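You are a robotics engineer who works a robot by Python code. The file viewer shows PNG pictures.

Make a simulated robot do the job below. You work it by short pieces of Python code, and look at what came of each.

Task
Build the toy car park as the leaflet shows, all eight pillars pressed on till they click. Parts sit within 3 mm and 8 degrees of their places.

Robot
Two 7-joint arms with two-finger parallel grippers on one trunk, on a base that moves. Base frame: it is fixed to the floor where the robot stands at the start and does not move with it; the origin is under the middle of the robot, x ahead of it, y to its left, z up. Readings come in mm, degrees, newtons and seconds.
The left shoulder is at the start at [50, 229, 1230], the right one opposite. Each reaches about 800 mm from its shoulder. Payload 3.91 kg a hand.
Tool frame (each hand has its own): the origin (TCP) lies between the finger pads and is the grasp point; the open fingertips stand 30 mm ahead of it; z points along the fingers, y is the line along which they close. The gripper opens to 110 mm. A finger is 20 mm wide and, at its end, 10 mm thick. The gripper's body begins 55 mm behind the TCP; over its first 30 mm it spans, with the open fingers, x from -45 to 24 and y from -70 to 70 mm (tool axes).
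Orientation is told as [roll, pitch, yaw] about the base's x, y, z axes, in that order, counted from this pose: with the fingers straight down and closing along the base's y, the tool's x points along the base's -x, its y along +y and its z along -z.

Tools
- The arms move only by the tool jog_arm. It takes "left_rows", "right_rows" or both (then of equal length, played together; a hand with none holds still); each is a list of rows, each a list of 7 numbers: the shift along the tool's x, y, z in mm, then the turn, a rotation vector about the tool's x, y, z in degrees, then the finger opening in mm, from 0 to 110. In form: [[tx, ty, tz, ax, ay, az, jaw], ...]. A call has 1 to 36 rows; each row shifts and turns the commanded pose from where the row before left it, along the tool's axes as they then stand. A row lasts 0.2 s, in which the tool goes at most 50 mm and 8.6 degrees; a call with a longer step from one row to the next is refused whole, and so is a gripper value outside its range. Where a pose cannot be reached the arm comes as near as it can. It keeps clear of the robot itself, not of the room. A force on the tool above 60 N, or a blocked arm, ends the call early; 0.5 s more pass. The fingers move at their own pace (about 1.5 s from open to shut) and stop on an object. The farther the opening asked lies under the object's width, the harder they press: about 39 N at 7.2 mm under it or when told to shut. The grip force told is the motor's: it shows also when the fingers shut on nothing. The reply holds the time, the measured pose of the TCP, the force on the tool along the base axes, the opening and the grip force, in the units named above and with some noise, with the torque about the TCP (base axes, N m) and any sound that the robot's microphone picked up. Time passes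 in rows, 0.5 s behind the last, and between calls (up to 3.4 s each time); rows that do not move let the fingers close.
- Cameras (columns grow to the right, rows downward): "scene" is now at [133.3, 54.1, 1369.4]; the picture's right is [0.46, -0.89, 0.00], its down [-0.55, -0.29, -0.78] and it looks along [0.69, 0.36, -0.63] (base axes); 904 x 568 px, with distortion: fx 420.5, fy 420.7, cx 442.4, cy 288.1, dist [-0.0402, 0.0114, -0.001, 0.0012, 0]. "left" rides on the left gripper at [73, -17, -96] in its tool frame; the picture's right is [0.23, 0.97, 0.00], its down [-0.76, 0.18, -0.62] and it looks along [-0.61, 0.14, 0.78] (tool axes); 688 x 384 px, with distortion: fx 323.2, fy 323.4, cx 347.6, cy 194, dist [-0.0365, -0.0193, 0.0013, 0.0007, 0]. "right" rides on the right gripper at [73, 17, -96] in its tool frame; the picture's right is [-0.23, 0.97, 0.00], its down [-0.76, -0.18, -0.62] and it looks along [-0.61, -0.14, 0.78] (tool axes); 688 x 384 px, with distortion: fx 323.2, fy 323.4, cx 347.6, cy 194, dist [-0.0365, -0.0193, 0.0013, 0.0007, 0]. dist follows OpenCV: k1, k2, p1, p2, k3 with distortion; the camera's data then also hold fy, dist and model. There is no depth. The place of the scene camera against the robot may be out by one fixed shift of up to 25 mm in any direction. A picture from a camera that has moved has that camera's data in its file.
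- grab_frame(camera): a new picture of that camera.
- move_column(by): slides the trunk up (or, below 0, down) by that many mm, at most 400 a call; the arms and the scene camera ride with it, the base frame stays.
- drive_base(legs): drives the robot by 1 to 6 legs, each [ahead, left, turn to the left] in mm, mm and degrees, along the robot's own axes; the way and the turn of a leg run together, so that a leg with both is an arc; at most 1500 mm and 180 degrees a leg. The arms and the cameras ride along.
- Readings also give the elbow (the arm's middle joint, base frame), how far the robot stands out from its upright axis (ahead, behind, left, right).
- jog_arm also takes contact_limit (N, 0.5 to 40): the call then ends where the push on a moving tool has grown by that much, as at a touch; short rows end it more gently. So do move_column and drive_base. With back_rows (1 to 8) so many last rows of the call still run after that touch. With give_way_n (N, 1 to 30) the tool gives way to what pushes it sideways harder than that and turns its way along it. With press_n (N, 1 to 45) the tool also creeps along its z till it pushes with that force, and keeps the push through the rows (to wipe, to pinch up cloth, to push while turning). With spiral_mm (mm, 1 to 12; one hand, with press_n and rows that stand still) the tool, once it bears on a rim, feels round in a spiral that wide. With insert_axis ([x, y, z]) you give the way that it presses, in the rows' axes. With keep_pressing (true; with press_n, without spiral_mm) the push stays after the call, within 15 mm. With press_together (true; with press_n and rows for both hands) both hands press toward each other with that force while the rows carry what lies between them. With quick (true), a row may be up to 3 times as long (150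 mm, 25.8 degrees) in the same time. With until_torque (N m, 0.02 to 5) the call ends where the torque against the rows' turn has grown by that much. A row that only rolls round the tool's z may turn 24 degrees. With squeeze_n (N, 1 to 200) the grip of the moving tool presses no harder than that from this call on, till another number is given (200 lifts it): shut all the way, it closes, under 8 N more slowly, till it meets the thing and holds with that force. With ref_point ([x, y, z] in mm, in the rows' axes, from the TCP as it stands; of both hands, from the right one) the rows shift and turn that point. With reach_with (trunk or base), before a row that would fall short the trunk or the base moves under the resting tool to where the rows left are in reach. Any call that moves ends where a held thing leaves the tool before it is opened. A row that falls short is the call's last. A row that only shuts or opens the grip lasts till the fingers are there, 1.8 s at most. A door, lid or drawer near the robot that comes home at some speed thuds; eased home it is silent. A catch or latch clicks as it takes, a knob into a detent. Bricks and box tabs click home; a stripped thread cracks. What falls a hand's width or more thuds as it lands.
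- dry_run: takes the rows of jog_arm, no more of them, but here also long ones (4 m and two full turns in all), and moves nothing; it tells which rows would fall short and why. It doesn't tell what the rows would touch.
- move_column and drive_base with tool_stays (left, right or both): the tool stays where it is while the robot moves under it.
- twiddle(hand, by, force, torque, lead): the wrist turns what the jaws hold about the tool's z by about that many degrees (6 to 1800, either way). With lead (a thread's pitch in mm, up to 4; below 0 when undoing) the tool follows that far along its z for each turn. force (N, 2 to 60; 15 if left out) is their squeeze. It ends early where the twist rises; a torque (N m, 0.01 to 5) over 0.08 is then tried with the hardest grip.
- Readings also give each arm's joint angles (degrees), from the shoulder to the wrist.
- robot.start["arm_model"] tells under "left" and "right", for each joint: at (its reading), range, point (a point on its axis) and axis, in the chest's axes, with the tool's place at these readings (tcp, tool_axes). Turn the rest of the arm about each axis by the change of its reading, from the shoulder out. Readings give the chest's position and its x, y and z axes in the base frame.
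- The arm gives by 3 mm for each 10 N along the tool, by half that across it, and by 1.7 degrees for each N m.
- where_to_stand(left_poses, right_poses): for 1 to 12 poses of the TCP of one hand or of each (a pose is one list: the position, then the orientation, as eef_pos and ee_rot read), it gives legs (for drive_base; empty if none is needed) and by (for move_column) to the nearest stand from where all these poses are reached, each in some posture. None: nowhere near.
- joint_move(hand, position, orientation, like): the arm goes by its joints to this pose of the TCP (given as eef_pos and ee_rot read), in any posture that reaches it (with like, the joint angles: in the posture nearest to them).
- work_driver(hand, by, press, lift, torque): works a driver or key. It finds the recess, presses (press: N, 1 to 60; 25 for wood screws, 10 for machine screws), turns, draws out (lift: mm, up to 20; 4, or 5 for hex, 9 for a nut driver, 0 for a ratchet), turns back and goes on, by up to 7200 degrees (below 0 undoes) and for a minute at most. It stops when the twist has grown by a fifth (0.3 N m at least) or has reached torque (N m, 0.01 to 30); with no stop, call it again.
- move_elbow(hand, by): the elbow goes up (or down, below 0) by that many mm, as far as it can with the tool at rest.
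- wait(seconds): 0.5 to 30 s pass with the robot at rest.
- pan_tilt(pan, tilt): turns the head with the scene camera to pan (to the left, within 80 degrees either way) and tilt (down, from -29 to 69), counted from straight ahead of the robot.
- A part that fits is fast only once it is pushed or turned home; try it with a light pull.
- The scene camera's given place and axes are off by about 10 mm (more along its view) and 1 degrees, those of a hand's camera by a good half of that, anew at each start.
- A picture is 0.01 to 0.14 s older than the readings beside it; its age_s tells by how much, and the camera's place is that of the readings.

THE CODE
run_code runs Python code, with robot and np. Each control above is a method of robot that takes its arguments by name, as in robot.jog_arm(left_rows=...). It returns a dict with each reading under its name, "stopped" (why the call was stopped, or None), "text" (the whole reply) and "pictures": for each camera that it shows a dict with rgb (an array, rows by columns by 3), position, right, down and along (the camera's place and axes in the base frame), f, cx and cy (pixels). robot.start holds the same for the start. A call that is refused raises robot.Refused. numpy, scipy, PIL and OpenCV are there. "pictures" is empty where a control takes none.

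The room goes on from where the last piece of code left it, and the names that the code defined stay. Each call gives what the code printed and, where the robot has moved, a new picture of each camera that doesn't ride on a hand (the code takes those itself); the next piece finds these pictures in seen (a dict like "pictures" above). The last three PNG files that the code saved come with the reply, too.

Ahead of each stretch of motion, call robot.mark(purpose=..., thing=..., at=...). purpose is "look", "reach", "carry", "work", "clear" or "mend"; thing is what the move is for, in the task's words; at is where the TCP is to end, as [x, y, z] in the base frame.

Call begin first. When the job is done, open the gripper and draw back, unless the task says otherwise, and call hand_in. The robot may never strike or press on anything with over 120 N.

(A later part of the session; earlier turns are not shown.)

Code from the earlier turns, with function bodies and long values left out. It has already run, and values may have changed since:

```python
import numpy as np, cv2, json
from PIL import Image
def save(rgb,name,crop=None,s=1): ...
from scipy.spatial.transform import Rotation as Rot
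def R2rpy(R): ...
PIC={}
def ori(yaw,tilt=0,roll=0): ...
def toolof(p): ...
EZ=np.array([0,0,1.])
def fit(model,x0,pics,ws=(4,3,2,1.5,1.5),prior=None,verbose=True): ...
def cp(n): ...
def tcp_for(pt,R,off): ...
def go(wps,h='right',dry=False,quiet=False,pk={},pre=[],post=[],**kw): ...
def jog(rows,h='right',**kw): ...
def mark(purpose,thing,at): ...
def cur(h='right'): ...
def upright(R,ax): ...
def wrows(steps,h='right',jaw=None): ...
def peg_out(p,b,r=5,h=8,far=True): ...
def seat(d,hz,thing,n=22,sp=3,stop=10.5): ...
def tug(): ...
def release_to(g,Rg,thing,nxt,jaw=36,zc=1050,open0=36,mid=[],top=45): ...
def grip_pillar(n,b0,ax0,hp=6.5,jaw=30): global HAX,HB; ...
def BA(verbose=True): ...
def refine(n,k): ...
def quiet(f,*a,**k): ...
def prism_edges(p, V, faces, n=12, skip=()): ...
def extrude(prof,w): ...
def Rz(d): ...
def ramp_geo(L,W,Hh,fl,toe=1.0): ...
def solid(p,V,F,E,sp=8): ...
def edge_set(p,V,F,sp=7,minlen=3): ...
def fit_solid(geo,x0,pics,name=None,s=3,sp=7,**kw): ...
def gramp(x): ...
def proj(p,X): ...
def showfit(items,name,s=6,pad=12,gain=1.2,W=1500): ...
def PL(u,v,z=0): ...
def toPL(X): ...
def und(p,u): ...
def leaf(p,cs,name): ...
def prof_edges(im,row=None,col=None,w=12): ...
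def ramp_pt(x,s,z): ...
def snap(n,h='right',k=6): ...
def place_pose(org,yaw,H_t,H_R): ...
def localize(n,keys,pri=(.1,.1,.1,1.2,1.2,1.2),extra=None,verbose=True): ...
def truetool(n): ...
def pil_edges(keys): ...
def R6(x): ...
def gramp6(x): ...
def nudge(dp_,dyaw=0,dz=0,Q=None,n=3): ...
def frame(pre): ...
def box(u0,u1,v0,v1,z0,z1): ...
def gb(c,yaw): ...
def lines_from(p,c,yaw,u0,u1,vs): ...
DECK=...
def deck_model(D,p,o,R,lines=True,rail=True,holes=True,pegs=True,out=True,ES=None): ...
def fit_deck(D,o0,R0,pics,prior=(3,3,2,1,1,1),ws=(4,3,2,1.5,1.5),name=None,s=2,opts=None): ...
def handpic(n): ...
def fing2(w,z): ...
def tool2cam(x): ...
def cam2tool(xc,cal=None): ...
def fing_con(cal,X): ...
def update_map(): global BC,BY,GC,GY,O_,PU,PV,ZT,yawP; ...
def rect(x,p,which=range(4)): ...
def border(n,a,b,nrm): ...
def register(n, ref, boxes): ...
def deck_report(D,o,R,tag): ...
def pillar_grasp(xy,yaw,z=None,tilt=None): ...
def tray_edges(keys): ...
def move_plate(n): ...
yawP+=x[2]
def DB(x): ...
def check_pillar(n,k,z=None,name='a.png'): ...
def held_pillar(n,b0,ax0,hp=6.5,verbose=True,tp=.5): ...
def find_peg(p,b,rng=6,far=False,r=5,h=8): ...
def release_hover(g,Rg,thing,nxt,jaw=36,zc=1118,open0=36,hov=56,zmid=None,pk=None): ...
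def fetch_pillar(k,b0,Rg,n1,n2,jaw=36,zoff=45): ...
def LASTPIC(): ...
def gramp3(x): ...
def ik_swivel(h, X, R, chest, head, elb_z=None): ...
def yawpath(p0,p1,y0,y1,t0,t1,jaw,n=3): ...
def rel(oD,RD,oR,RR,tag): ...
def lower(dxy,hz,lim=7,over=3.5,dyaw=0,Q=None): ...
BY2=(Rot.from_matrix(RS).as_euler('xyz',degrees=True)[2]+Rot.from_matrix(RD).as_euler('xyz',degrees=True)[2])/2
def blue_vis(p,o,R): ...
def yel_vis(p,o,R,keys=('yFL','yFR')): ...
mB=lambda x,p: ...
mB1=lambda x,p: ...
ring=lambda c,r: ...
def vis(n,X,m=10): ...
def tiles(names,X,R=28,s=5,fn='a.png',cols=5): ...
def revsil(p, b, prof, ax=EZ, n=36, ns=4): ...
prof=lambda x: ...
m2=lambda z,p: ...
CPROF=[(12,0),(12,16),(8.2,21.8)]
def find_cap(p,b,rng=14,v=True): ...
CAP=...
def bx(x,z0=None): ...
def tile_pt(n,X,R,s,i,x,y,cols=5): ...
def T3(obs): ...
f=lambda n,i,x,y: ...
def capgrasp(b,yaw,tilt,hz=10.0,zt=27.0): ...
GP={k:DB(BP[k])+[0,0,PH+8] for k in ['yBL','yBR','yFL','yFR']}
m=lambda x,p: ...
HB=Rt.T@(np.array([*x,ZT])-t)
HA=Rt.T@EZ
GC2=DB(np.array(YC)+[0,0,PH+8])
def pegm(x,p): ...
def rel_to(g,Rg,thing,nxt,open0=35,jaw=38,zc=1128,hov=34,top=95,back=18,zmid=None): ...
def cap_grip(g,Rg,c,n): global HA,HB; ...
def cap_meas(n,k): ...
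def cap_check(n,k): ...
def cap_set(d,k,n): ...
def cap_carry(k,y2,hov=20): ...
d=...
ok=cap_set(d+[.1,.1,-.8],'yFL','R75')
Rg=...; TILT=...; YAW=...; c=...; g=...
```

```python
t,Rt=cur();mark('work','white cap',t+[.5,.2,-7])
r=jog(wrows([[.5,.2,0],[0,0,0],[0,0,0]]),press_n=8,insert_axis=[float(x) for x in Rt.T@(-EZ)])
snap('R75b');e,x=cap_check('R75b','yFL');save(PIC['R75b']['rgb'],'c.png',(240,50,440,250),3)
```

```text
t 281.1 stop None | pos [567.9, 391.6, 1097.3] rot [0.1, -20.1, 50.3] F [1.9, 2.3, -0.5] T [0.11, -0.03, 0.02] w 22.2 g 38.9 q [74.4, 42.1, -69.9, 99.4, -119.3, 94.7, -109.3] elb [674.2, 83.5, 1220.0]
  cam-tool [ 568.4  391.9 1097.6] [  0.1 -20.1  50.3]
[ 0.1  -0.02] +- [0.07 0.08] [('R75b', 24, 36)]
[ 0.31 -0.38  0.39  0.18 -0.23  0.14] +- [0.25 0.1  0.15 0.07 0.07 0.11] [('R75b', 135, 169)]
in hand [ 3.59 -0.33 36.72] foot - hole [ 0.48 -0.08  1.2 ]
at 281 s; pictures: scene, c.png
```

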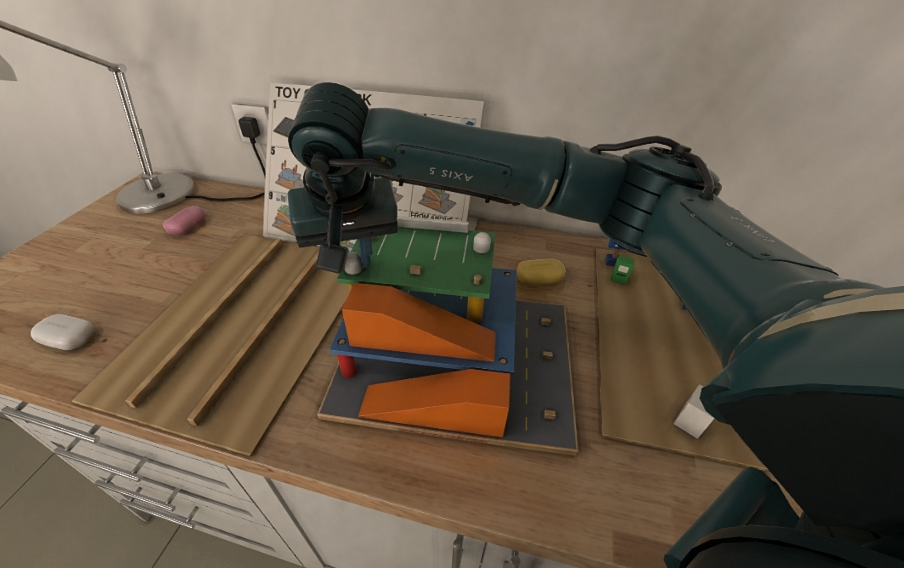

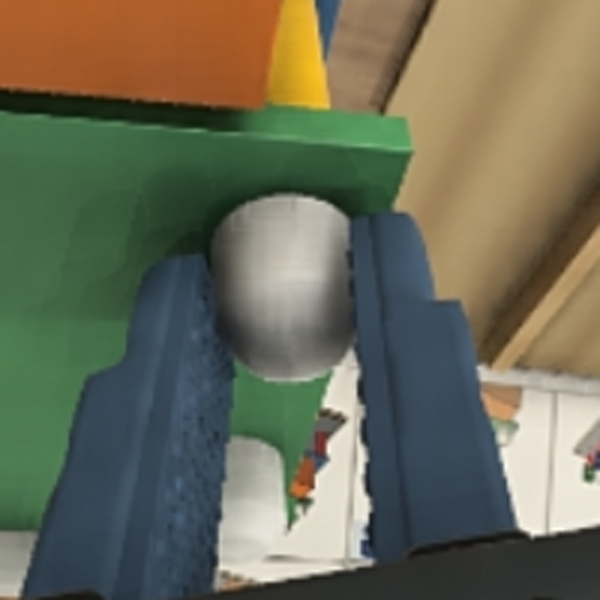

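```python
r=jog(wrows([[.3,.4,-1.5],[0,0,-1.5],[0,0,-1.2]]),contact_limit=6)
snap('R75c');e,x=cap_check('R75c','yFL')
if e[2]<.9:
    TILT=22;YAW=0
    g,Rg=capgrasp(CAP['c1'],YAW,TILT,hz=9.5)
    r=rel_to(g,Rg,'white cap','white cap',zc=1132,top=80,back=25)
    snap('R76');c,it=find_cap(cp('R76'),CAP['c1'],6);print(c-CAP['c1'])
    save(PIC['R76']['rgb'],'a.png',None,1.4)
```

```text
t 281.9 stop None | pos [568.3, 392.1, 1095.4] rot [0.0, -20.0, 50.2] F [1.1, 1.0, 2.5] T [0.02, -0.04, 0.03] w 22.2 g 38.9 q [74.2, 42.0, -70.1, 99.2, -119.4, 94.5, -109.4] elb [673.5, 84.5, 1223.1]
  cam-tool [ 568.6  391.9 1095.4] [ -0.  -20.   50.3]
[0.06 0.03] +- [0.07 0.08] [('R75c', 25, 36)]
[ 0.41 -0.66  0.17  0.08 -0.17  0.13] +- [0.23 0.1  0.15 0.06 0.07 0.1 ] [('R75c', 134, 169)]
in hand [ 3.55 -0.27 36.72] foot - hole [ 0.49  0.06 -0.72]
t 282.5 stop None | pos [567.6, 391.6, 1093.9] rot [-0.1, -20.0, 50.2] F [-0.6, 0.2, -0.1] T [-0.01, 0.02, 0.01] w 35.4 g 0.1 q [74.0, 42.0, -70.2, 99.2, -119.6, 94.4, -109.3] elb [673.6, 85.7, 1220.4]
  cam-tool [ 567.2  391.8 1093.4] [ -0.1 -19.9  50.3]
t 287.4 stop None | pos [1057.1, -84.9, 984.1] rot [-0.3, -22.2, 0.2] F [0.2, 0.0, -0.3] T [-0.01, -0.04, 0.01] w 38.2 g 0.0 q [52.8, 86.4, -84.0, 38.0, -74.4, 48.8, -159.2] elb [709.1, -142.6, 1258.4]
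  cam-tool [1057.3  -84.8  984.7] [ -0.3 -22.1   0.2] rows 22 err [ 0.1 -0.7  0.8] [-0.3 -0.1  0. ]
[1067.18  -83.45] +- [0.08 0.05] [('R76', 36, 36)]
[-0.1  0.7  0. ]
at 287 s; pictures: scene, a.png
```

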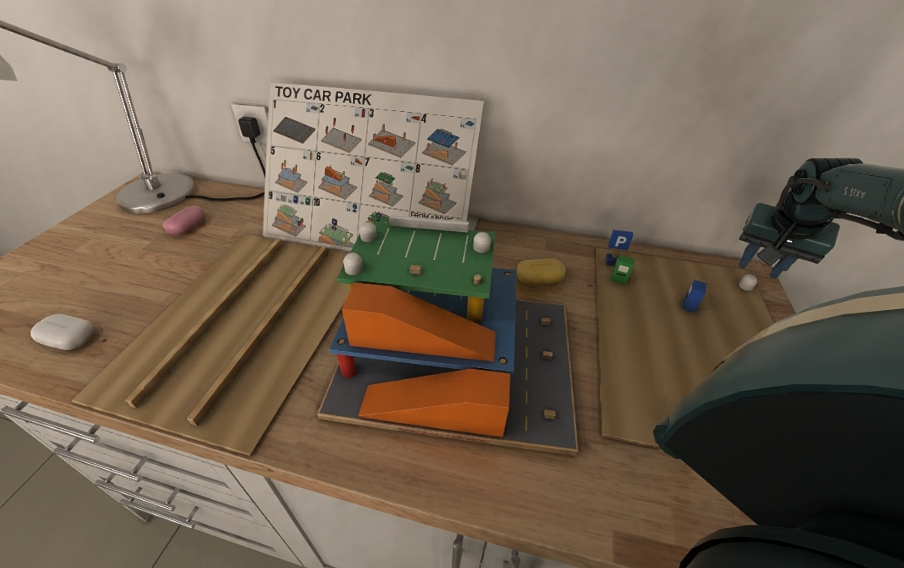

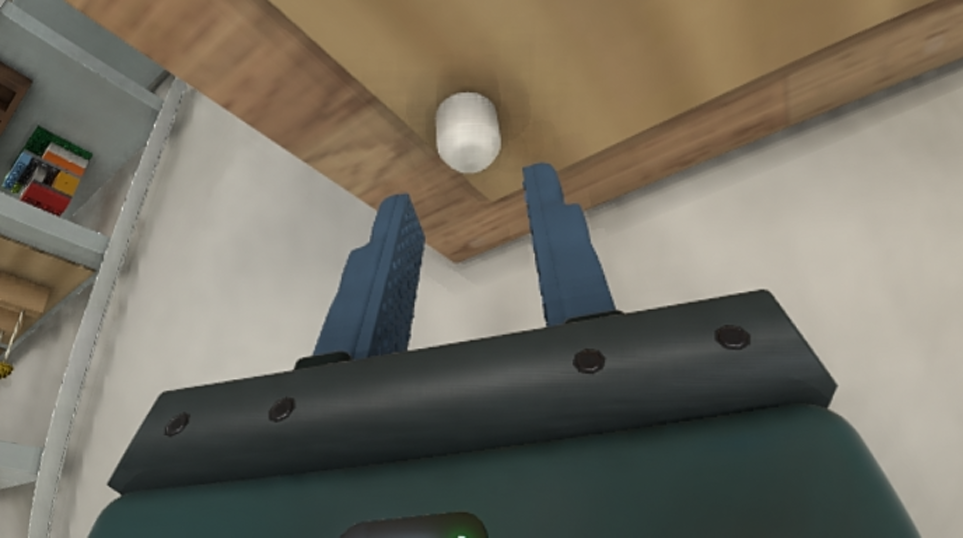

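```python
g,Rg=capgrasp(c,YAW,TILT,hz=9.3)
ok=cap_grip(g,Rg,c,'R77');print(ok)
if ok:
    r,q=cap_carry('yFR',36,hov=21);snap('R78');d=cap_meas('R78','yFR')
```

```text
t 289.4 stop None | pos [1057.5, -83.2, 950.1] rot [0.4, -22.2, -0.3] F [-0.2, -0.4, -0.2] T [0.0, 0.0, -0.01] w 23.0 g 38.3 q [47.2, 81.8, -84.9, 32.2, -66.2, 44.6, -163.2] elb [710.5, -131.8, 1237.9]
  cam-tool [1056.5  -83.8  949.9] [  0.4 -22.2  -0.2] rows 6 err [-0.5 -0.3  0.1] [ 0.4 -0.2 -0.1]
[1067.79  -84.1 ] +- [0.1  0.07] [('R77', 26, 36)]
HB [ 2.6 -0.5 36.1] moved [ 0.6 -0.7]
True
t 293.8 stop None | pos [639.4, 244.3, 1115.9] rot [0.4, -22.1, 35.9] F [-1.0, 0.2, -1.0] T [0.01, 0.03, 0.01] w 23.0 g 39.4 q [67.8, 70.6, -62.6, 124.2, -114.6, 96.5, -98.0] elb [717.2, -64.2, 1244.3]
  cam-tool [ 639.7  244.7 1116.1] [  0.3 -22.1  35.9] rows 20 err [1.9 1.  0.4] [-0.1  0.  -0.1]
[ 0.26 -0.32] +- [0.08 0.08] [('R78', 24, 36)]
[-0.78 -0.49  0.61 -0.02 -0.08 -0.09] +- [0.31 0.14 0.2  0.08 0.07 0.12] [('R78', 127, 173)]
[646.87 249.37] +- [0.1  0.08] [('R78', 24, 32)]
in hand [ 2.86 -0.85 36.14] peg [ 647.68  249.76 1060.79] vs hole [0.48 0.7  0.  ] vs map [-0.2  -0.73  0.59] need [ -1.3   -0.8  -20.71] axis [0. 0. 1.]
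at 294 s; pictures: scene, c.png, a.png, b.png
```

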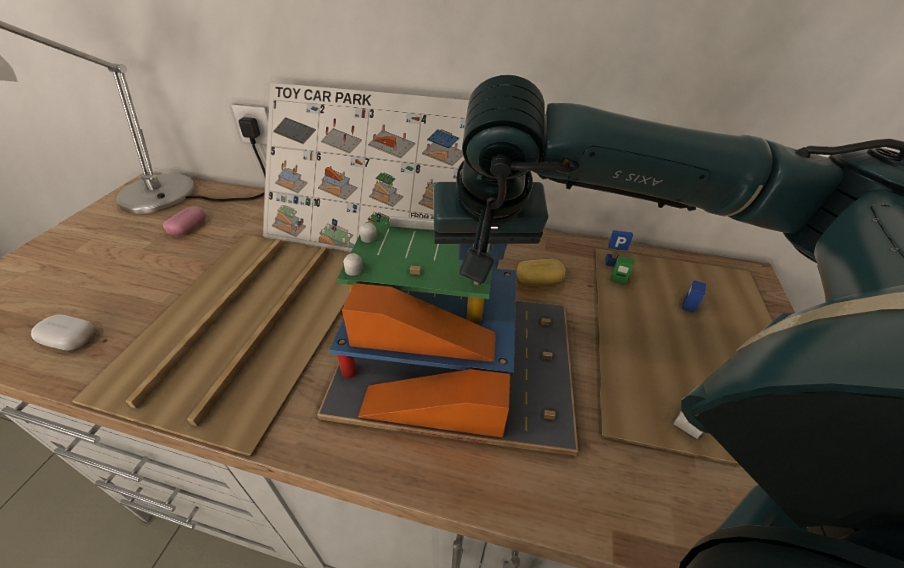

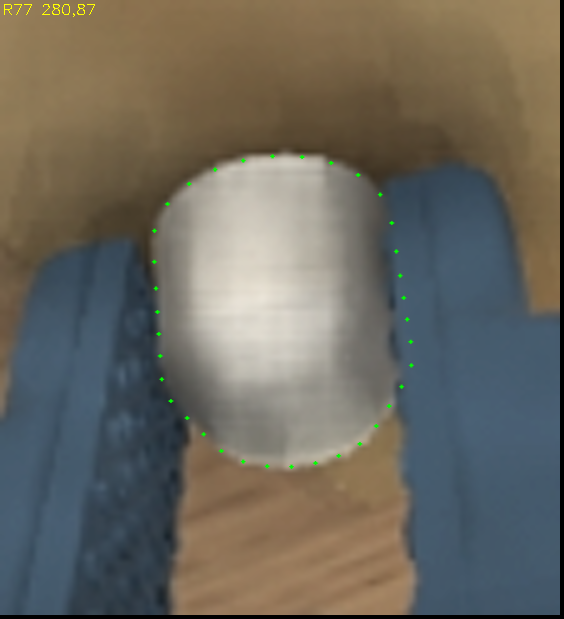

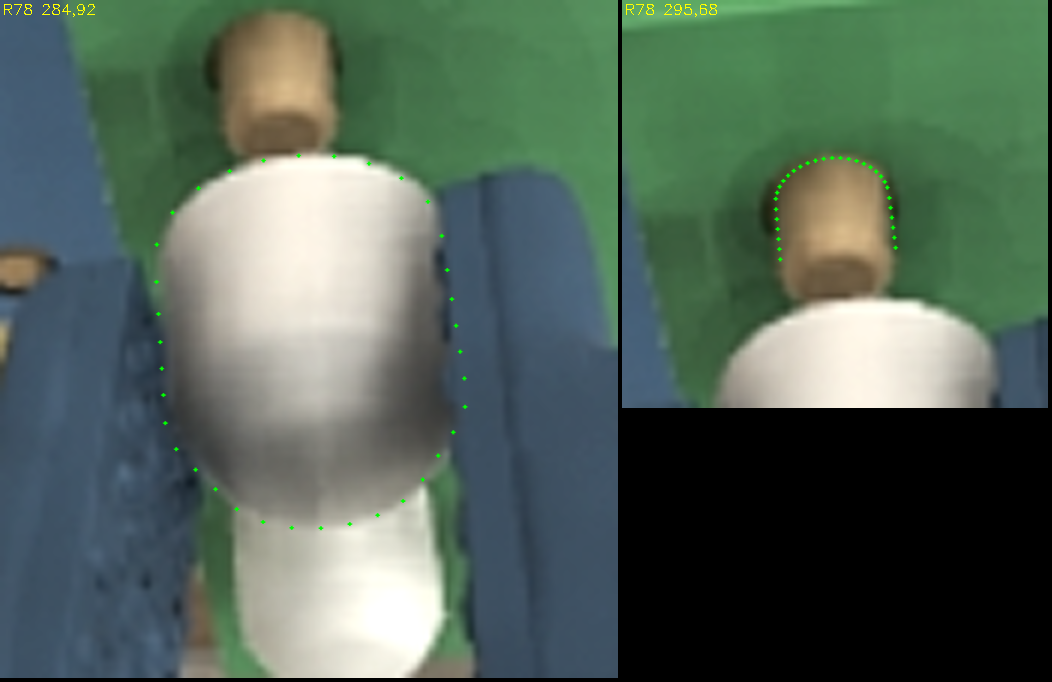

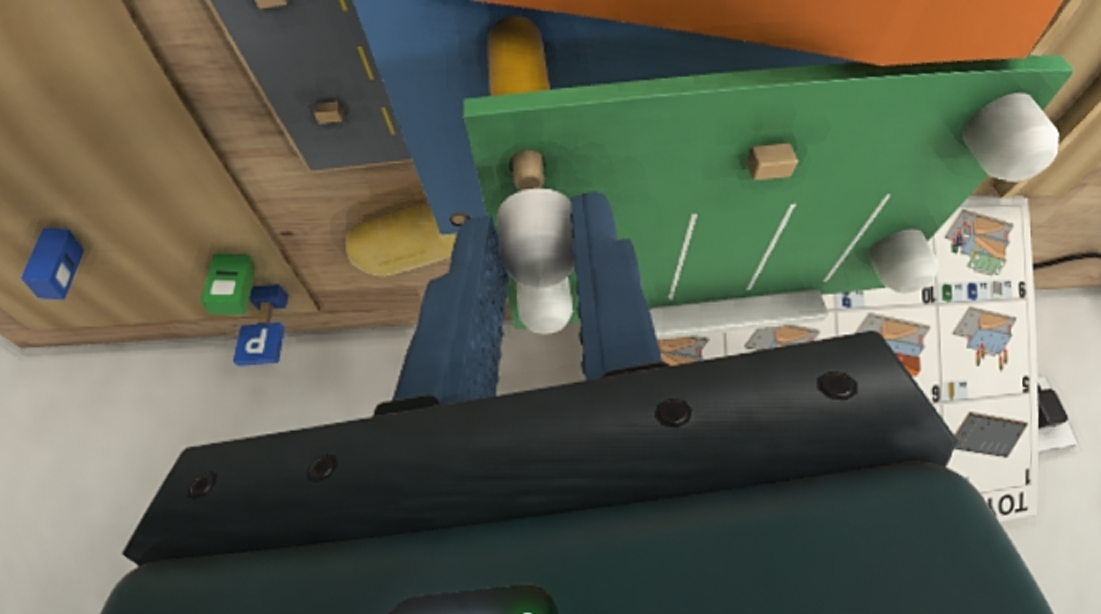

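```python
its=[]
for n,hb,tl in [('R65',[2.3,-.1,34.7],15),('R69',[3.4,-.2,36.4],20.3),('R73',[3.5,-.3,36.7],19.8),('R77',HB,22.2),('R78',HB,22.2)]:
    hp=handpic(n);a0=ori(0,tl).T@EZ
    def m(x,p):
        X,T=revsil(p,np.array(hb)+x[:3],CPROF,Rot.from_rotvec(np.radians([x[4],x[3],0])).as_matrix()@a0,n=48)
        k=np.ones(len(X),bool);u=proj(p,revsil(p,np.array(hb),CPROF,a0,n=48)[0]);k=u[:,0]<355;return X[k],T[k]
    x=fit(m,np.zeros(5),[hp],ws=(2.5,2,1.5),prior=[1.5,1,.7,10,2]);its.append((hp,m(x,hp)[0]))
showfit(its,'a.png',s=6,pad=8)
```

```text
[-0.1  -0.03  0.35  0.55 -0.23] +- [0.26 0.15 0.42 2.09 0.88] [('R65', 34, 34)]
[ 0.3  -0.11 -0.34  0.85  0.67] +- [0.35 0.16 0.33 2.13 0.9 ] [('R69', 35, 35)]
[ 0.47  0.01 -0.28  2.36  0.45] +- [0.34 0.16 0.34 1.94 0.91] [('R73', 34, 35)]
[ 0.36  0.11 -0.79 -0.6   1.18] +- [0.32 0.16 0.34 1.9  0.89] [('R77', 34, 35)]
[ 0.17  0.32  0.28  0.19 -1.75] +- [0.35 0.19 0.37 1.85 1.09] [('R78', 25, 35)]
at 294 s; pictures: a.png
```

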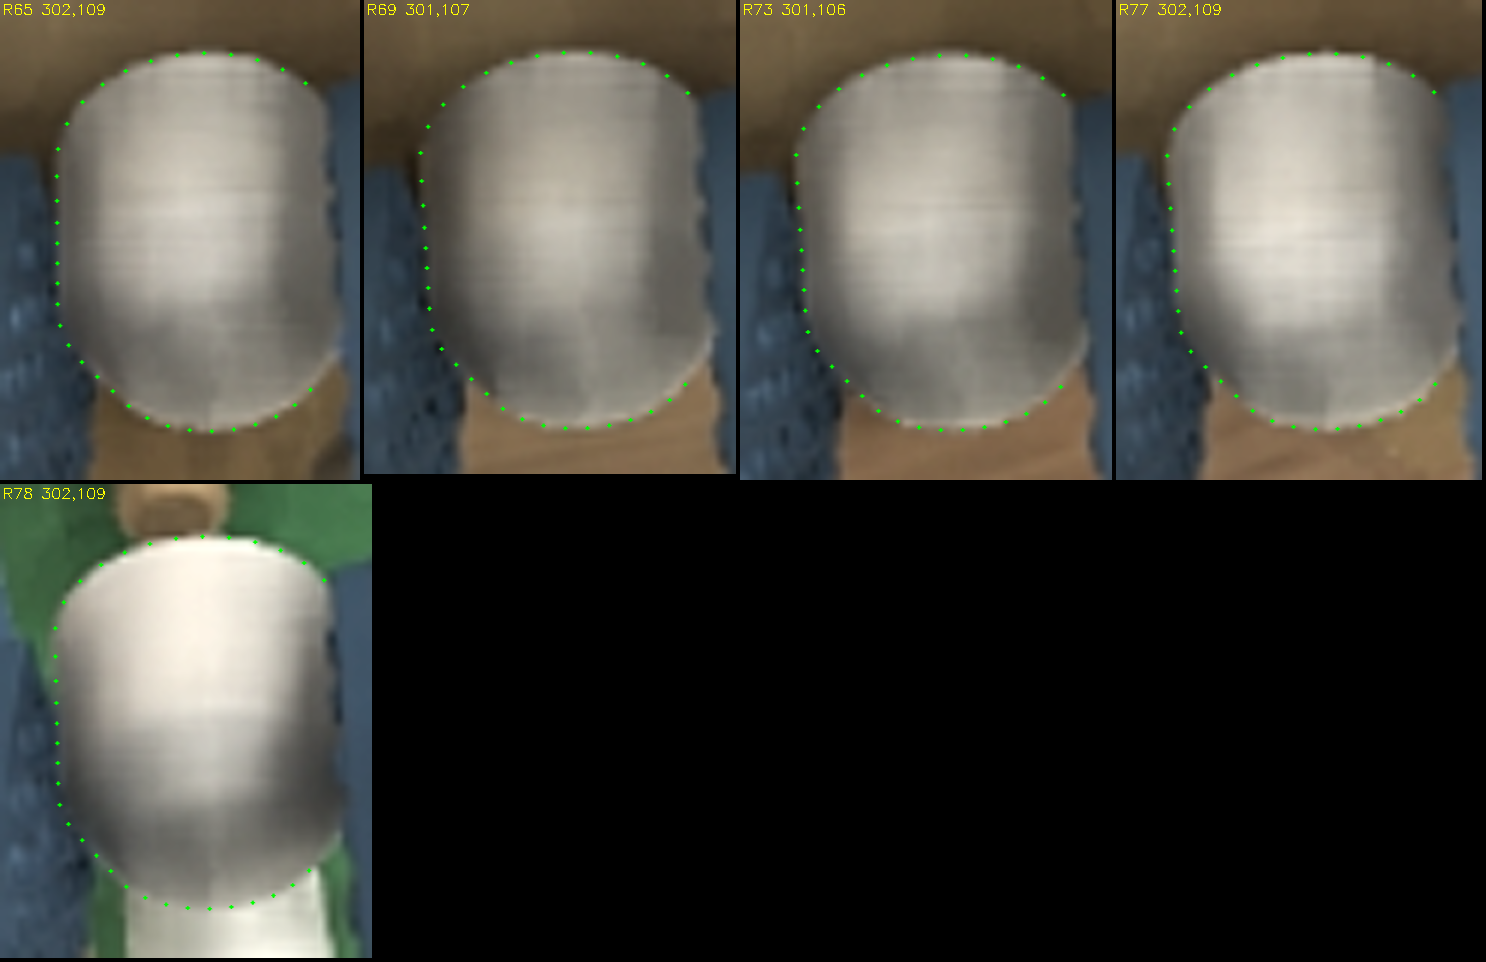

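```python
ok=cap_set(d+[.4,-.1,-.5],'yFR','R79');print(ok)
```

```text
t 295.9 stop stopped in row 8 (right hand): the force on the tool changed by as much as was asked; the commanded pose now lies on the row's line, as far along as the tool got | pos [639.2, 244.6, 1101.4] rot [0.2, -22.3, 35.7] F [-0.3, -0.1, 0.0] T [-0.03, 0.01, -0.01] w 23.0 g 39.0 q [65.9, 70.9, -63.6, 124.6, -116.7, 94.6, -97.2] elb [716.7, -66.1, 1241.2]
  cam-tool [ 638.9  243.8 1101.7] [  0.2 -22.3  35.8]
   ["stopped in row 8 (right hand): the force on the tool changed by as much as was asked; the commanded pose now lies on the row's line, as far along as the tool got"]
went down 14.34647650460488 of 21.209916074378725
[ 0.16 -0.05] +- [0.07 0.08] [('R79', 27, 36)]
[-1.   -0.54  1.12 -0.05 -0.13 -0.09] +- [0.31 0.15 0.19 0.07 0.08 0.13] [('R79', 102, 173)]
in hand [ 2.75 -0.59 36.14] foot - hole [1.22 1.06 5.93]
False
at 296 s; pictures: scene, c.png
```

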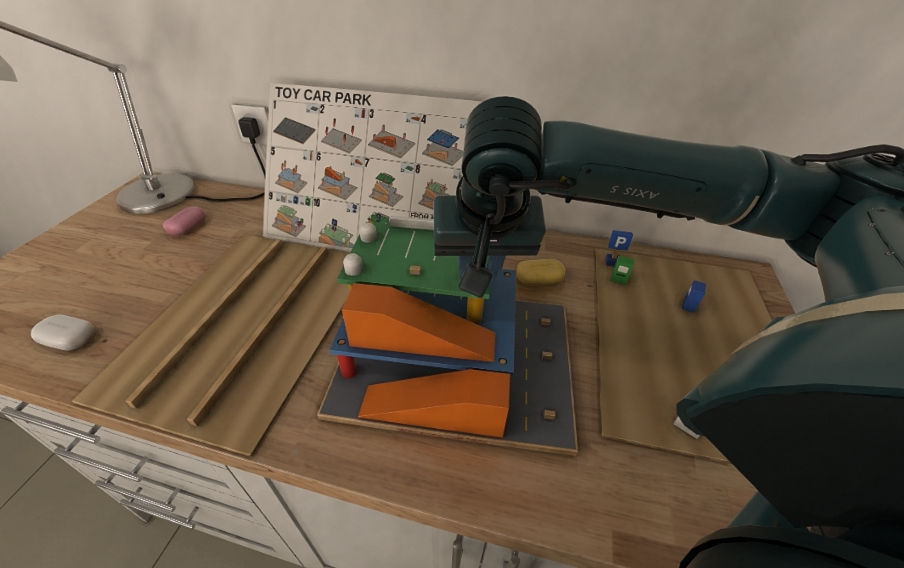

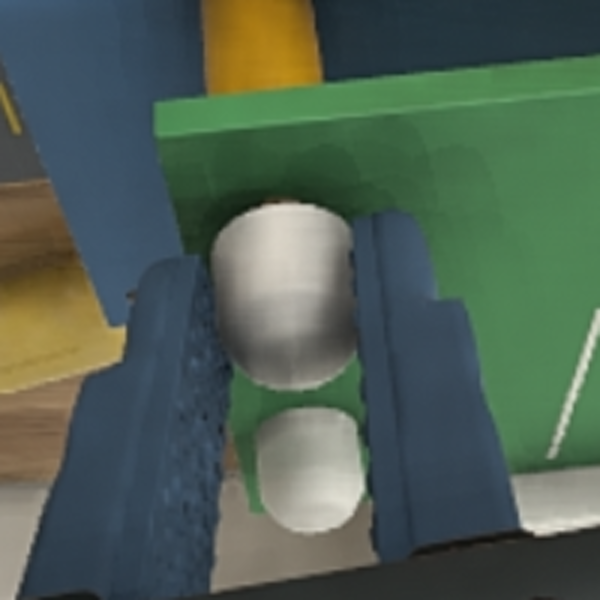

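```python
t,Rt=cur();mark('work','white cap',t+[-.3,-.3,-6.5])
r=jog(wrows([[-.3,-.3,0],[0,0,0],[0,0,0],[0,0,0],[0,0,0]]),press_n=8,insert_axis=[float(x) for x in Rt.T@(-EZ)])
snap('R79b');e,x=cap_check('R79b','yFR');save(PIC['R79b']['rgb'],'c.png',(240,50,440,250),3)
```

```text
t 297.1 stop None | pos [638.9, 243.6, 1094.2] rot [0.2, -22.2, 36.0] F [3.3, 0.8, 6.1] T [0.03, -0.16, -0.03] w 23.0 g 38.9 q [64.9, 71.0, -64.1, 124.6, -117.6, 93.5, -97.3] elb [715.5, -65.2, 1241.3]
  cam-tool [ 638.4  243.9 1094.1] [  0.2 -22.3  36.1]
[ 0.11 -0.04] +- [0.07 0.07] [('R79b', 26, 36)]
[-1.81 -0.33  1.1  -0.13 -0.14 -0.33] +- [0.35 0.17 0.2  0.08 0.07 0.15] [('R79b', 101, 173)]
in hand [ 2.71 -0.58 36.14] foot - hole [ 1.89  1.43 -1.8 ]
at 297 s; pictures: scene, c.png
```

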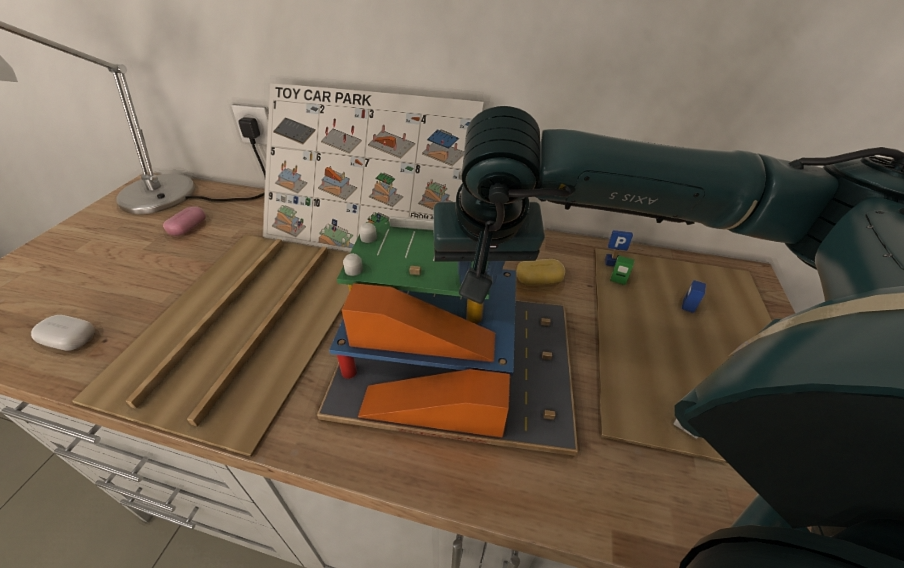

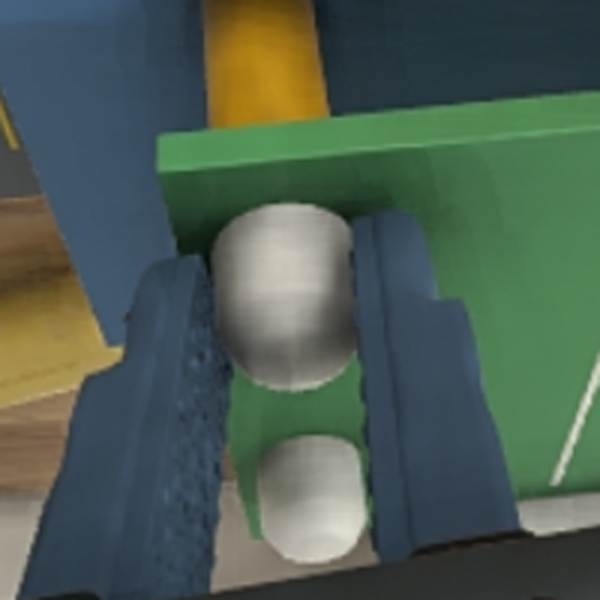

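```python
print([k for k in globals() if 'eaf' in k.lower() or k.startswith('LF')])
for n in ['R70','R74','R78','R66','R62','R61','R55','R53','R52','R49','R31','R32','R45']:
    pass
def rot180(n,crop,s,fn): 
    im=PIC[n]['rgb'][crop[1]:crop[3],crop[0]:crop[2]][::-1,::-1];Image.fromarray(cv2.resize(np.ascontiguousarray(im),None,fx=s,fy=s,interpolation=cv2.INTER_CUBIC)).save(fn)
rot180('R70',(380,120,688,230),5,'a.png')
im=np.rot90(PIC['R61']['rgb'][0:130,420:688],1);Image.fromarray(cv2.resize(np.ascontiguousarray(im),None,fx=5,fy=5,interpolation=cv2.INTER_CUBIC)).save('b.png')
tiles(['R1','R2','R3','R8','R46','R45','R49','R78','R79','R79b','S20','S22','R70','R71','R22'],PL(60,-284,0),R=75,s=2,fn='c.png')
```

```text
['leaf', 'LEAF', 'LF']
at 297 s; pictures: a.png, b.png, c.png
```

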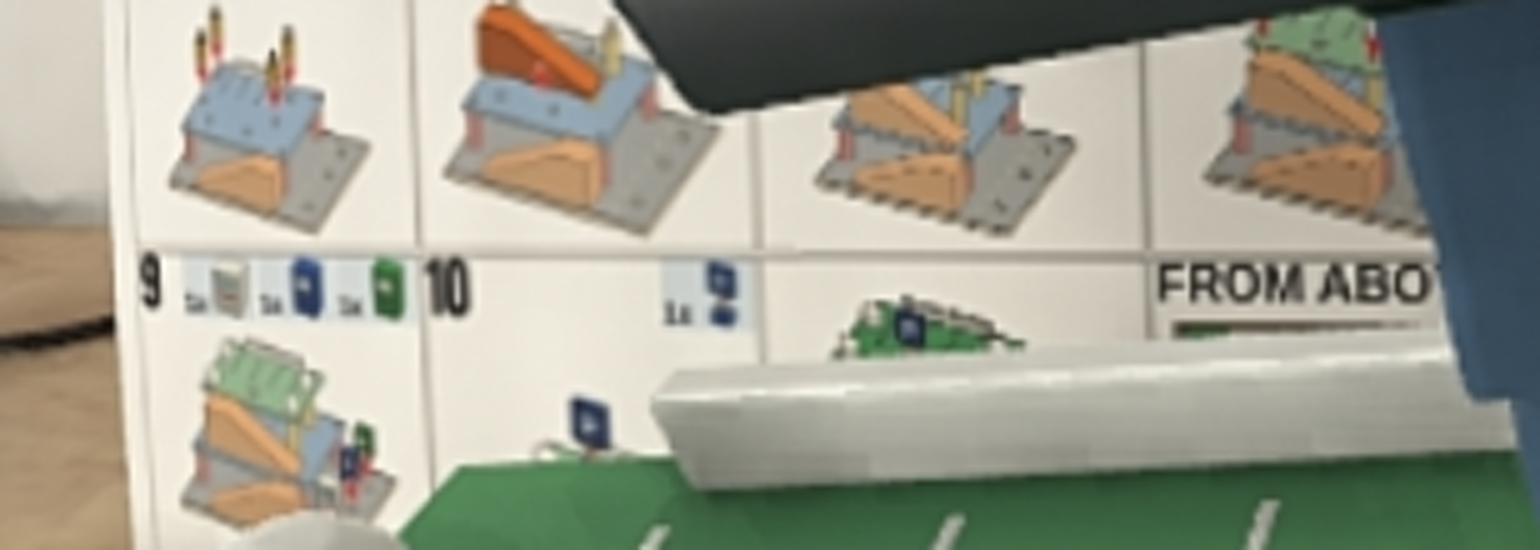

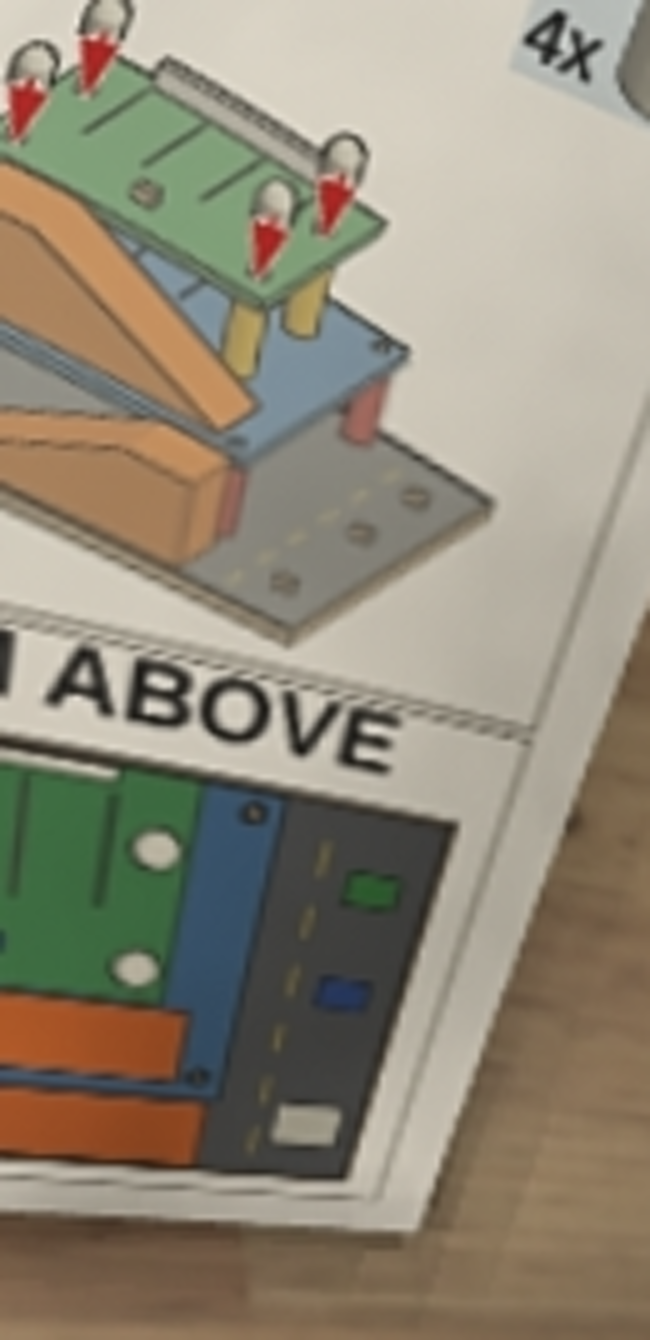

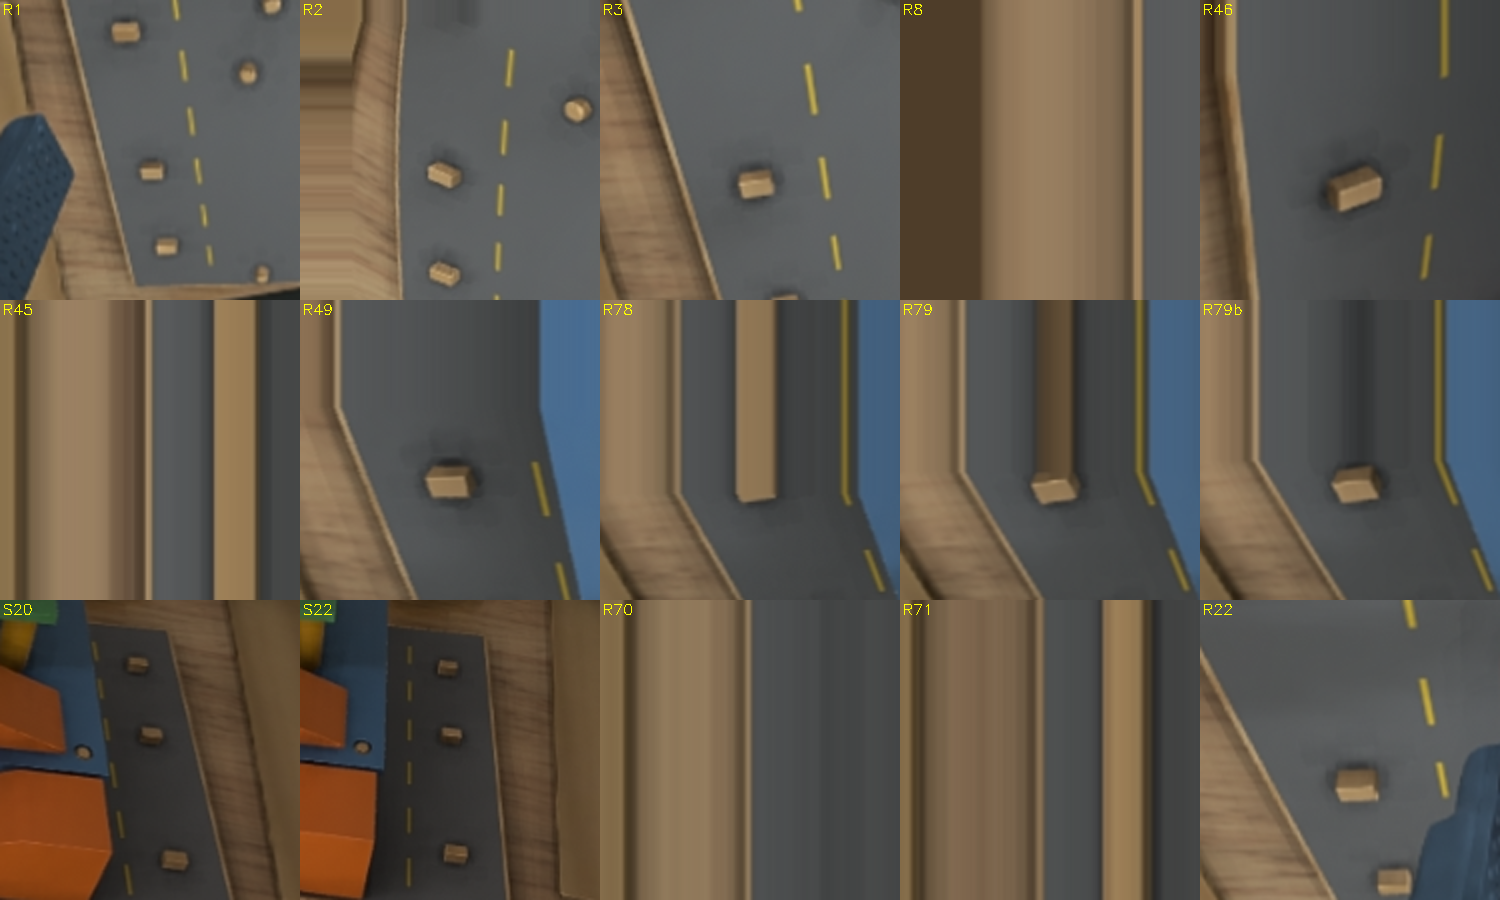

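```python
def polysil(p,P,n=32):
    c=P.mean(0);w=c-p['position'];L=np.linalg.norm(w);w=w/L;i1=np.cross(w,p['down']);i1/=np.linalg.norm(i1);i2=np.cross(w,i1)
    Dv=P-p['position'];q=np.stack([Dv@i1,Dv@i2],1)/(Dv@w)[:,None]*L
    hull=cv2.convexHull(q.astype(np.float32),returnPoints=False)[:,0];H=q[hull]
    ang=np.arctan2(H[:,1],H[:,0]);o=np.argsort(ang);H=H[o];ang=ang[o];X=[];T=[]
    for t in np.linspace(-np.pi,np.pi,n,endpoint=False)+.05:
        k=np.searchsorted(ang,t)%len(H);A,B=H[k-1],H[k];dr=np.array([np.cos(t),np.sin(t)]);e=B-A
        s=(A[0]*e[1]-A[1]*e[0])/(dr[0]*e[1]-dr[1]*e[0]);e=e/np.linalg.norm(e)
        X.append(c+s*(dr[0]*i1+dr[1]*i2));T.append(e[0]*i1+e[1]*i2)
    return np.array(X),np.array(T)
def rpegV(b,yaw,du=9,dv=16,h=8,ch=1.5):
    V=[[su*(du/2-i),sv*(dv/2-i),z] for i,z in[(0,0),(0,h-ch),(ch,h)] for su in(-1,1) for sv in(-1,1)]
    return np.array(V)@Rz(yaw).T+b
RPS=[9,16,8,1.5]
def find_rpeg(p,b,yaw,rng=7,v=True):
    im=p['rgb'].astype(np.float32);s=cv2.GaussianBlur((im[...,0]-im[...,2])/(im.sum(2)+30),(0,0),.7);best=(-9,None)
    X,T=polysil(p,rpegV(b,yaw,*RPS));u=proj(p,X);c=u.mean(0);nr=u-c;nr/=np.linalg.norm(nr,axis=1)[:,None]
    for dx in np.arange(-rng,rng+.1,.7):
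        for dy in np.arange(-rng,rng+.1,.7):
            uu=proj(p,X+[dx,dy,0]);a=(uu-1.5*nr).astype(np.float32)[None];o=(uu+1.5*nr).astype(np.float32)[None]
            sc=np.clip(cv2.remap(s,a[...,0],a[...,1],1)-cv2.remap(s,o[...,0],o[...,1],1),-.15,.2).mean()
            if sc>best[0]: best=(sc,b[:2]+[dx,dy])
    m=lambda x,p:polysil(p,rpegV(np.array([x[0],x[1],b[2]]),yaw,*RPS))
    x=fit(m,best[1],[p],ws=(2,1.5,1.5),prior=[2,2],verbose=v);return np.array([*x,b[2]]),(p,m(x,p)[0])
bS=GC2+Rz(BY2)@[-30,0,0];its=[];SP_={}
for n in ['R74','R75','R78','R79','R62','R61']:
    ph=cp(n);oG,RG=fit_deck(DECK['green'],GC2,Rz(BY2),[ph],opts=dict(lines=True,holes=False,out=False),prior=(3,3,2,.1,.1,1))
    b,it=find_rpeg(ph,oG+RG@[-30,0,0],BY2);SP_[n]=b;print(n,RG.T@(b-oG))
pics=[cp(n) for n in SP_];ix={p['name']:i for i,p in enumerate(pics)}
m2=lambda z,p:polysil(p,rpegV(SP_[p['name']]+[z[4+2*ix[p['name']]],z[5+2*ix[p['name']]],0],BY2,*z[:4]))
z=fit(m2,np.concatenate([RPS,np.zeros(12)]),pics,ws=(2.5,2,1.5),prior=[2,2,2,1]+[1]*12)
showfit([(p,m2(z,p)[0]) for p in pics],'a.png',s=8,pad=8)
```

```text
[ 0.06  0.25  1.26  0.06 -0.14  0.06] +- [0.24 0.1  0.17 0.07 0.07 0.1 ] [('R74', 136, 169)]
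[618.32 326.63] +- [0.1 0.1] [('R74', 25, 32)]
R74 [-29.6  -1.7   0. ]
[-0.77  0.16  0.16  0.08 -0.19  0.09] +- [0.25 0.1  0.16 0.07 0.07 0.1 ] [('R75', 136, 169)]
[617.   327.39] +- [0.09 0.09] [('R75', 25, 32)]
R75 [-29.6  -0.4  -0. ]
[-0.78 -0.49  0.61 -0.02 -0.08 -0.09] +- [0.31 0.14 0.2  0.08 0.07 0.12] [('R78', 127, 173)]
[616.74 328.26] +- [0.11 0.17] [('R78', 21, 32)]
R78 [-29.4   1.1  -0. ]
[-1.   -0.54  1.12 -0.05 -0.13 -0.09] +- [0.31 0.15 0.19 0.07 0.08 0.13] [('R79', 102, 173)]
[616.66 328.16] +- [0.11 0.15] [('R79', 23, 32)]
R79 [-29.3   1.1  -0. ]
[-1.95 -0.32 -1.83 -0.1  -0.08 -0.09] +- [0.05 0.07 0.17 0.09 0.09 0.05] [('R62', 132, 173)]
[614.74 324.34] +- [0.1  0.14] [('R62', 23, 32)]
R62 [-31.8  -1.7  -0. ]
[-1.53 -0.73 -0.94 -0.19 -0.09  0.02] +- [0.06 0.06 0.11 0.08 0.08 0.05] [('R61', 100, 173)]
[614.97 323.31] +- [0.1  0.14] [('R61', 19, 32)]
R61 [-32.5  -2.2  -0. ]
[ 7.45 13.52  8.57  0.14 -1.49  0.87 -0.85 -0.42 -0.33 -1.56 -0.41 -1.37  0.11  1.33  0.15  2.05] +- [0.11 0.06 0.49 0.52 0.1  0.05 0.1  0.06 0.08 0.11 0.08 0.11 0.08 0.11 0.08 0.11] [('R74', 32, 32), ('R75', 32, 32), ('R78', 31, 32), ('R79', 32, 32), ('R62', 32, 32), ('R61', 30, 32)]
at 297 s; pictures: a.png
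```

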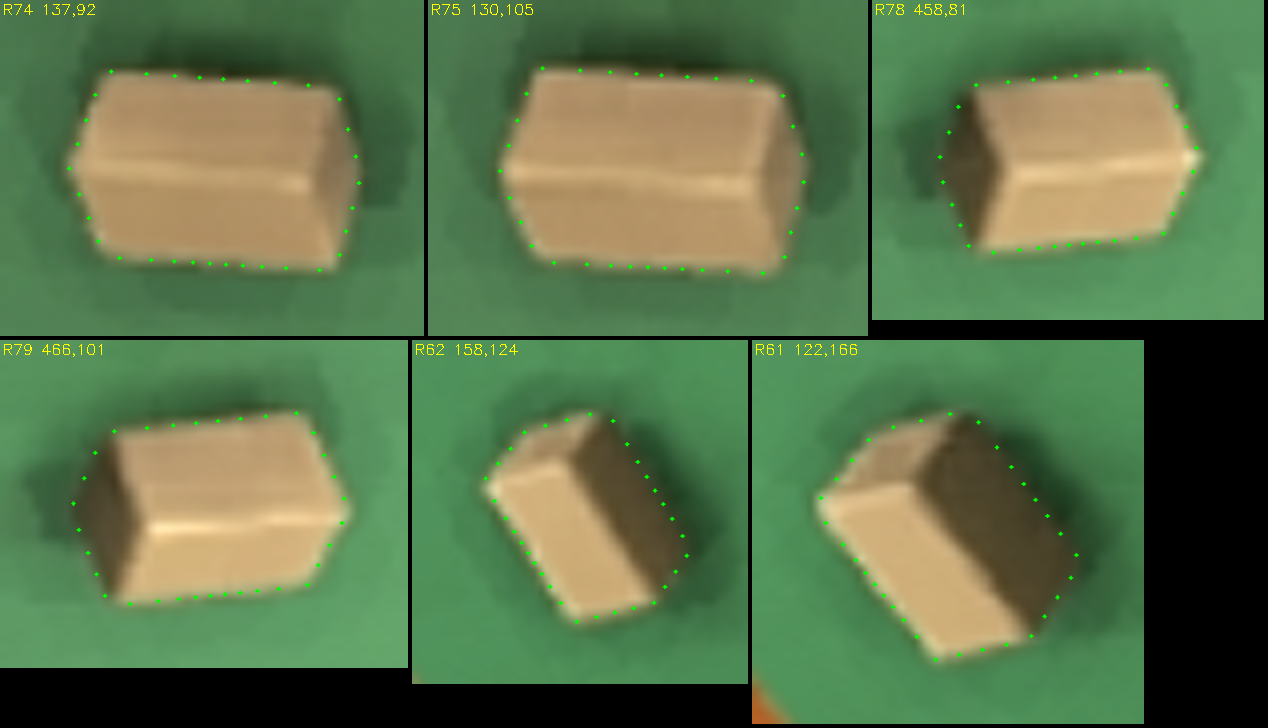

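```python
RPS=[7.8,13.8,9,.7];its=[]
for n in ['R74','R75','R78','R79','R62','R61']:
    ph=cp(n);oG,RG=fit_deck(DECK['green'],GC2,Rz(BY2),[ph],opts=dict(lines=True,holes=False,out=False),prior=(3,3,2,.1,.1,1))
    b,it=find_rpeg(ph,oG+RG@[-30,0,0],BY2,v=False);print(n,RG.T@(b-oG))
for nm,b0,ns in [('front',PL(-25,-283,0),['S22','S20','S21']),('mid',PL(72,-284,0),['S22','S20','R49','R79b']),('back',PL(142,-285,0),['S22','S20','R49','R78','R79','R79b'])]:
    for n in ns:
        b,it=find_rpeg(cp(n),b0,yawP,v=False);its.append(it);print(nm,n,b,toPL(b))
showfit(its,'a.png',s=8,pad=8)
save(PIC['R68']['rgb'],'b.png',(450,0,640,165),6);save(PIC['R64']['rgb'],'c.png',(450,50,640,200),6)
```

```text
[ 0.06  0.25  1.26  0.06 -0.14  0.06] +- [0.24 0.1  0.17 0.07 0.07 0.1 ] [('R74', 136, 169)]
R74 [-30.5  -0.3   0. ]
[-0.77  0.16  0.16  0.08 -0.19  0.09] +- [0.25 0.1  0.16 0.07 0.07 0.1 ] [('R75', 136, 169)]
R75 [-30.5  -0.4   0. ]
[-0.78 -0.49  0.61 -0.02 -0.08 -0.09] +- [0.31 0.14 0.2  0.08 0.07 0.12] [('R78', 127, 173)]
R78 [-30.3  -0.3   0. ]
[-1.   -0.54  1.12 -0.05 -0.13 -0.09] +- [0.31 0.15 0.19 0.07 0.08 0.13] [('R79', 102, 173)]
R79 [-30.3   0.1   0. ]
[-1.95 -0.32 -1.83 -0.1  -0.08 -0.09] +- [0.05 0.07 0.17 0.09 0.09 0.05] [('R62', 132, 173)]
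R62 [-31.1  -0.6   0. ]
[-1.53 -0.73 -0.94 -0.19 -0.09  0.02] +- [0.06 0.06 0.11 0.08 0.08 0.05] [('R61', 100, 173)]
R61 [-31.4  -0.5   0. ]
front S22 [607.4 105.9 923.1] [ -30.4 -284.     0. ]
front S20 [607.4 105.  923.1] [ -30.8 -284.9    0. ]
front S21 [607.5 105.  923.1] [ -30.7 -284.9    0. ]
mid S22 [697.8 149.7 923.1] [  70.  -284.6    0. ]
mid S20 [697.9 149.5 923.1] [  70.  -284.8    0. ]
mid R49 [697.7 149.  923.1] [  69.7 -285.2    0. ]
mid R79b [698.6 149.2 923.1] [  70.5 -285.4    0. ]
back S22 [760.5 181.2 923.1] [ 140.3 -283.9    0. ]
back S20 [760.9 180.1 923.1] [ 140.1 -285.1    0. ]
back R49 [760.8 179.9 923.1] [ 140.  -285.2    0. ]
back R78 [762.3 180.  923.1] [ 141.3 -285.8    0. ]
back R79 [762.4 179.9 923.1] [ 141.3 -286.     0. ]
back R79b [761.6 180.4 923.1] [ 140.8 -285.2    0. ]
at 297 s; pictures: a.png, b.png, c.png
```

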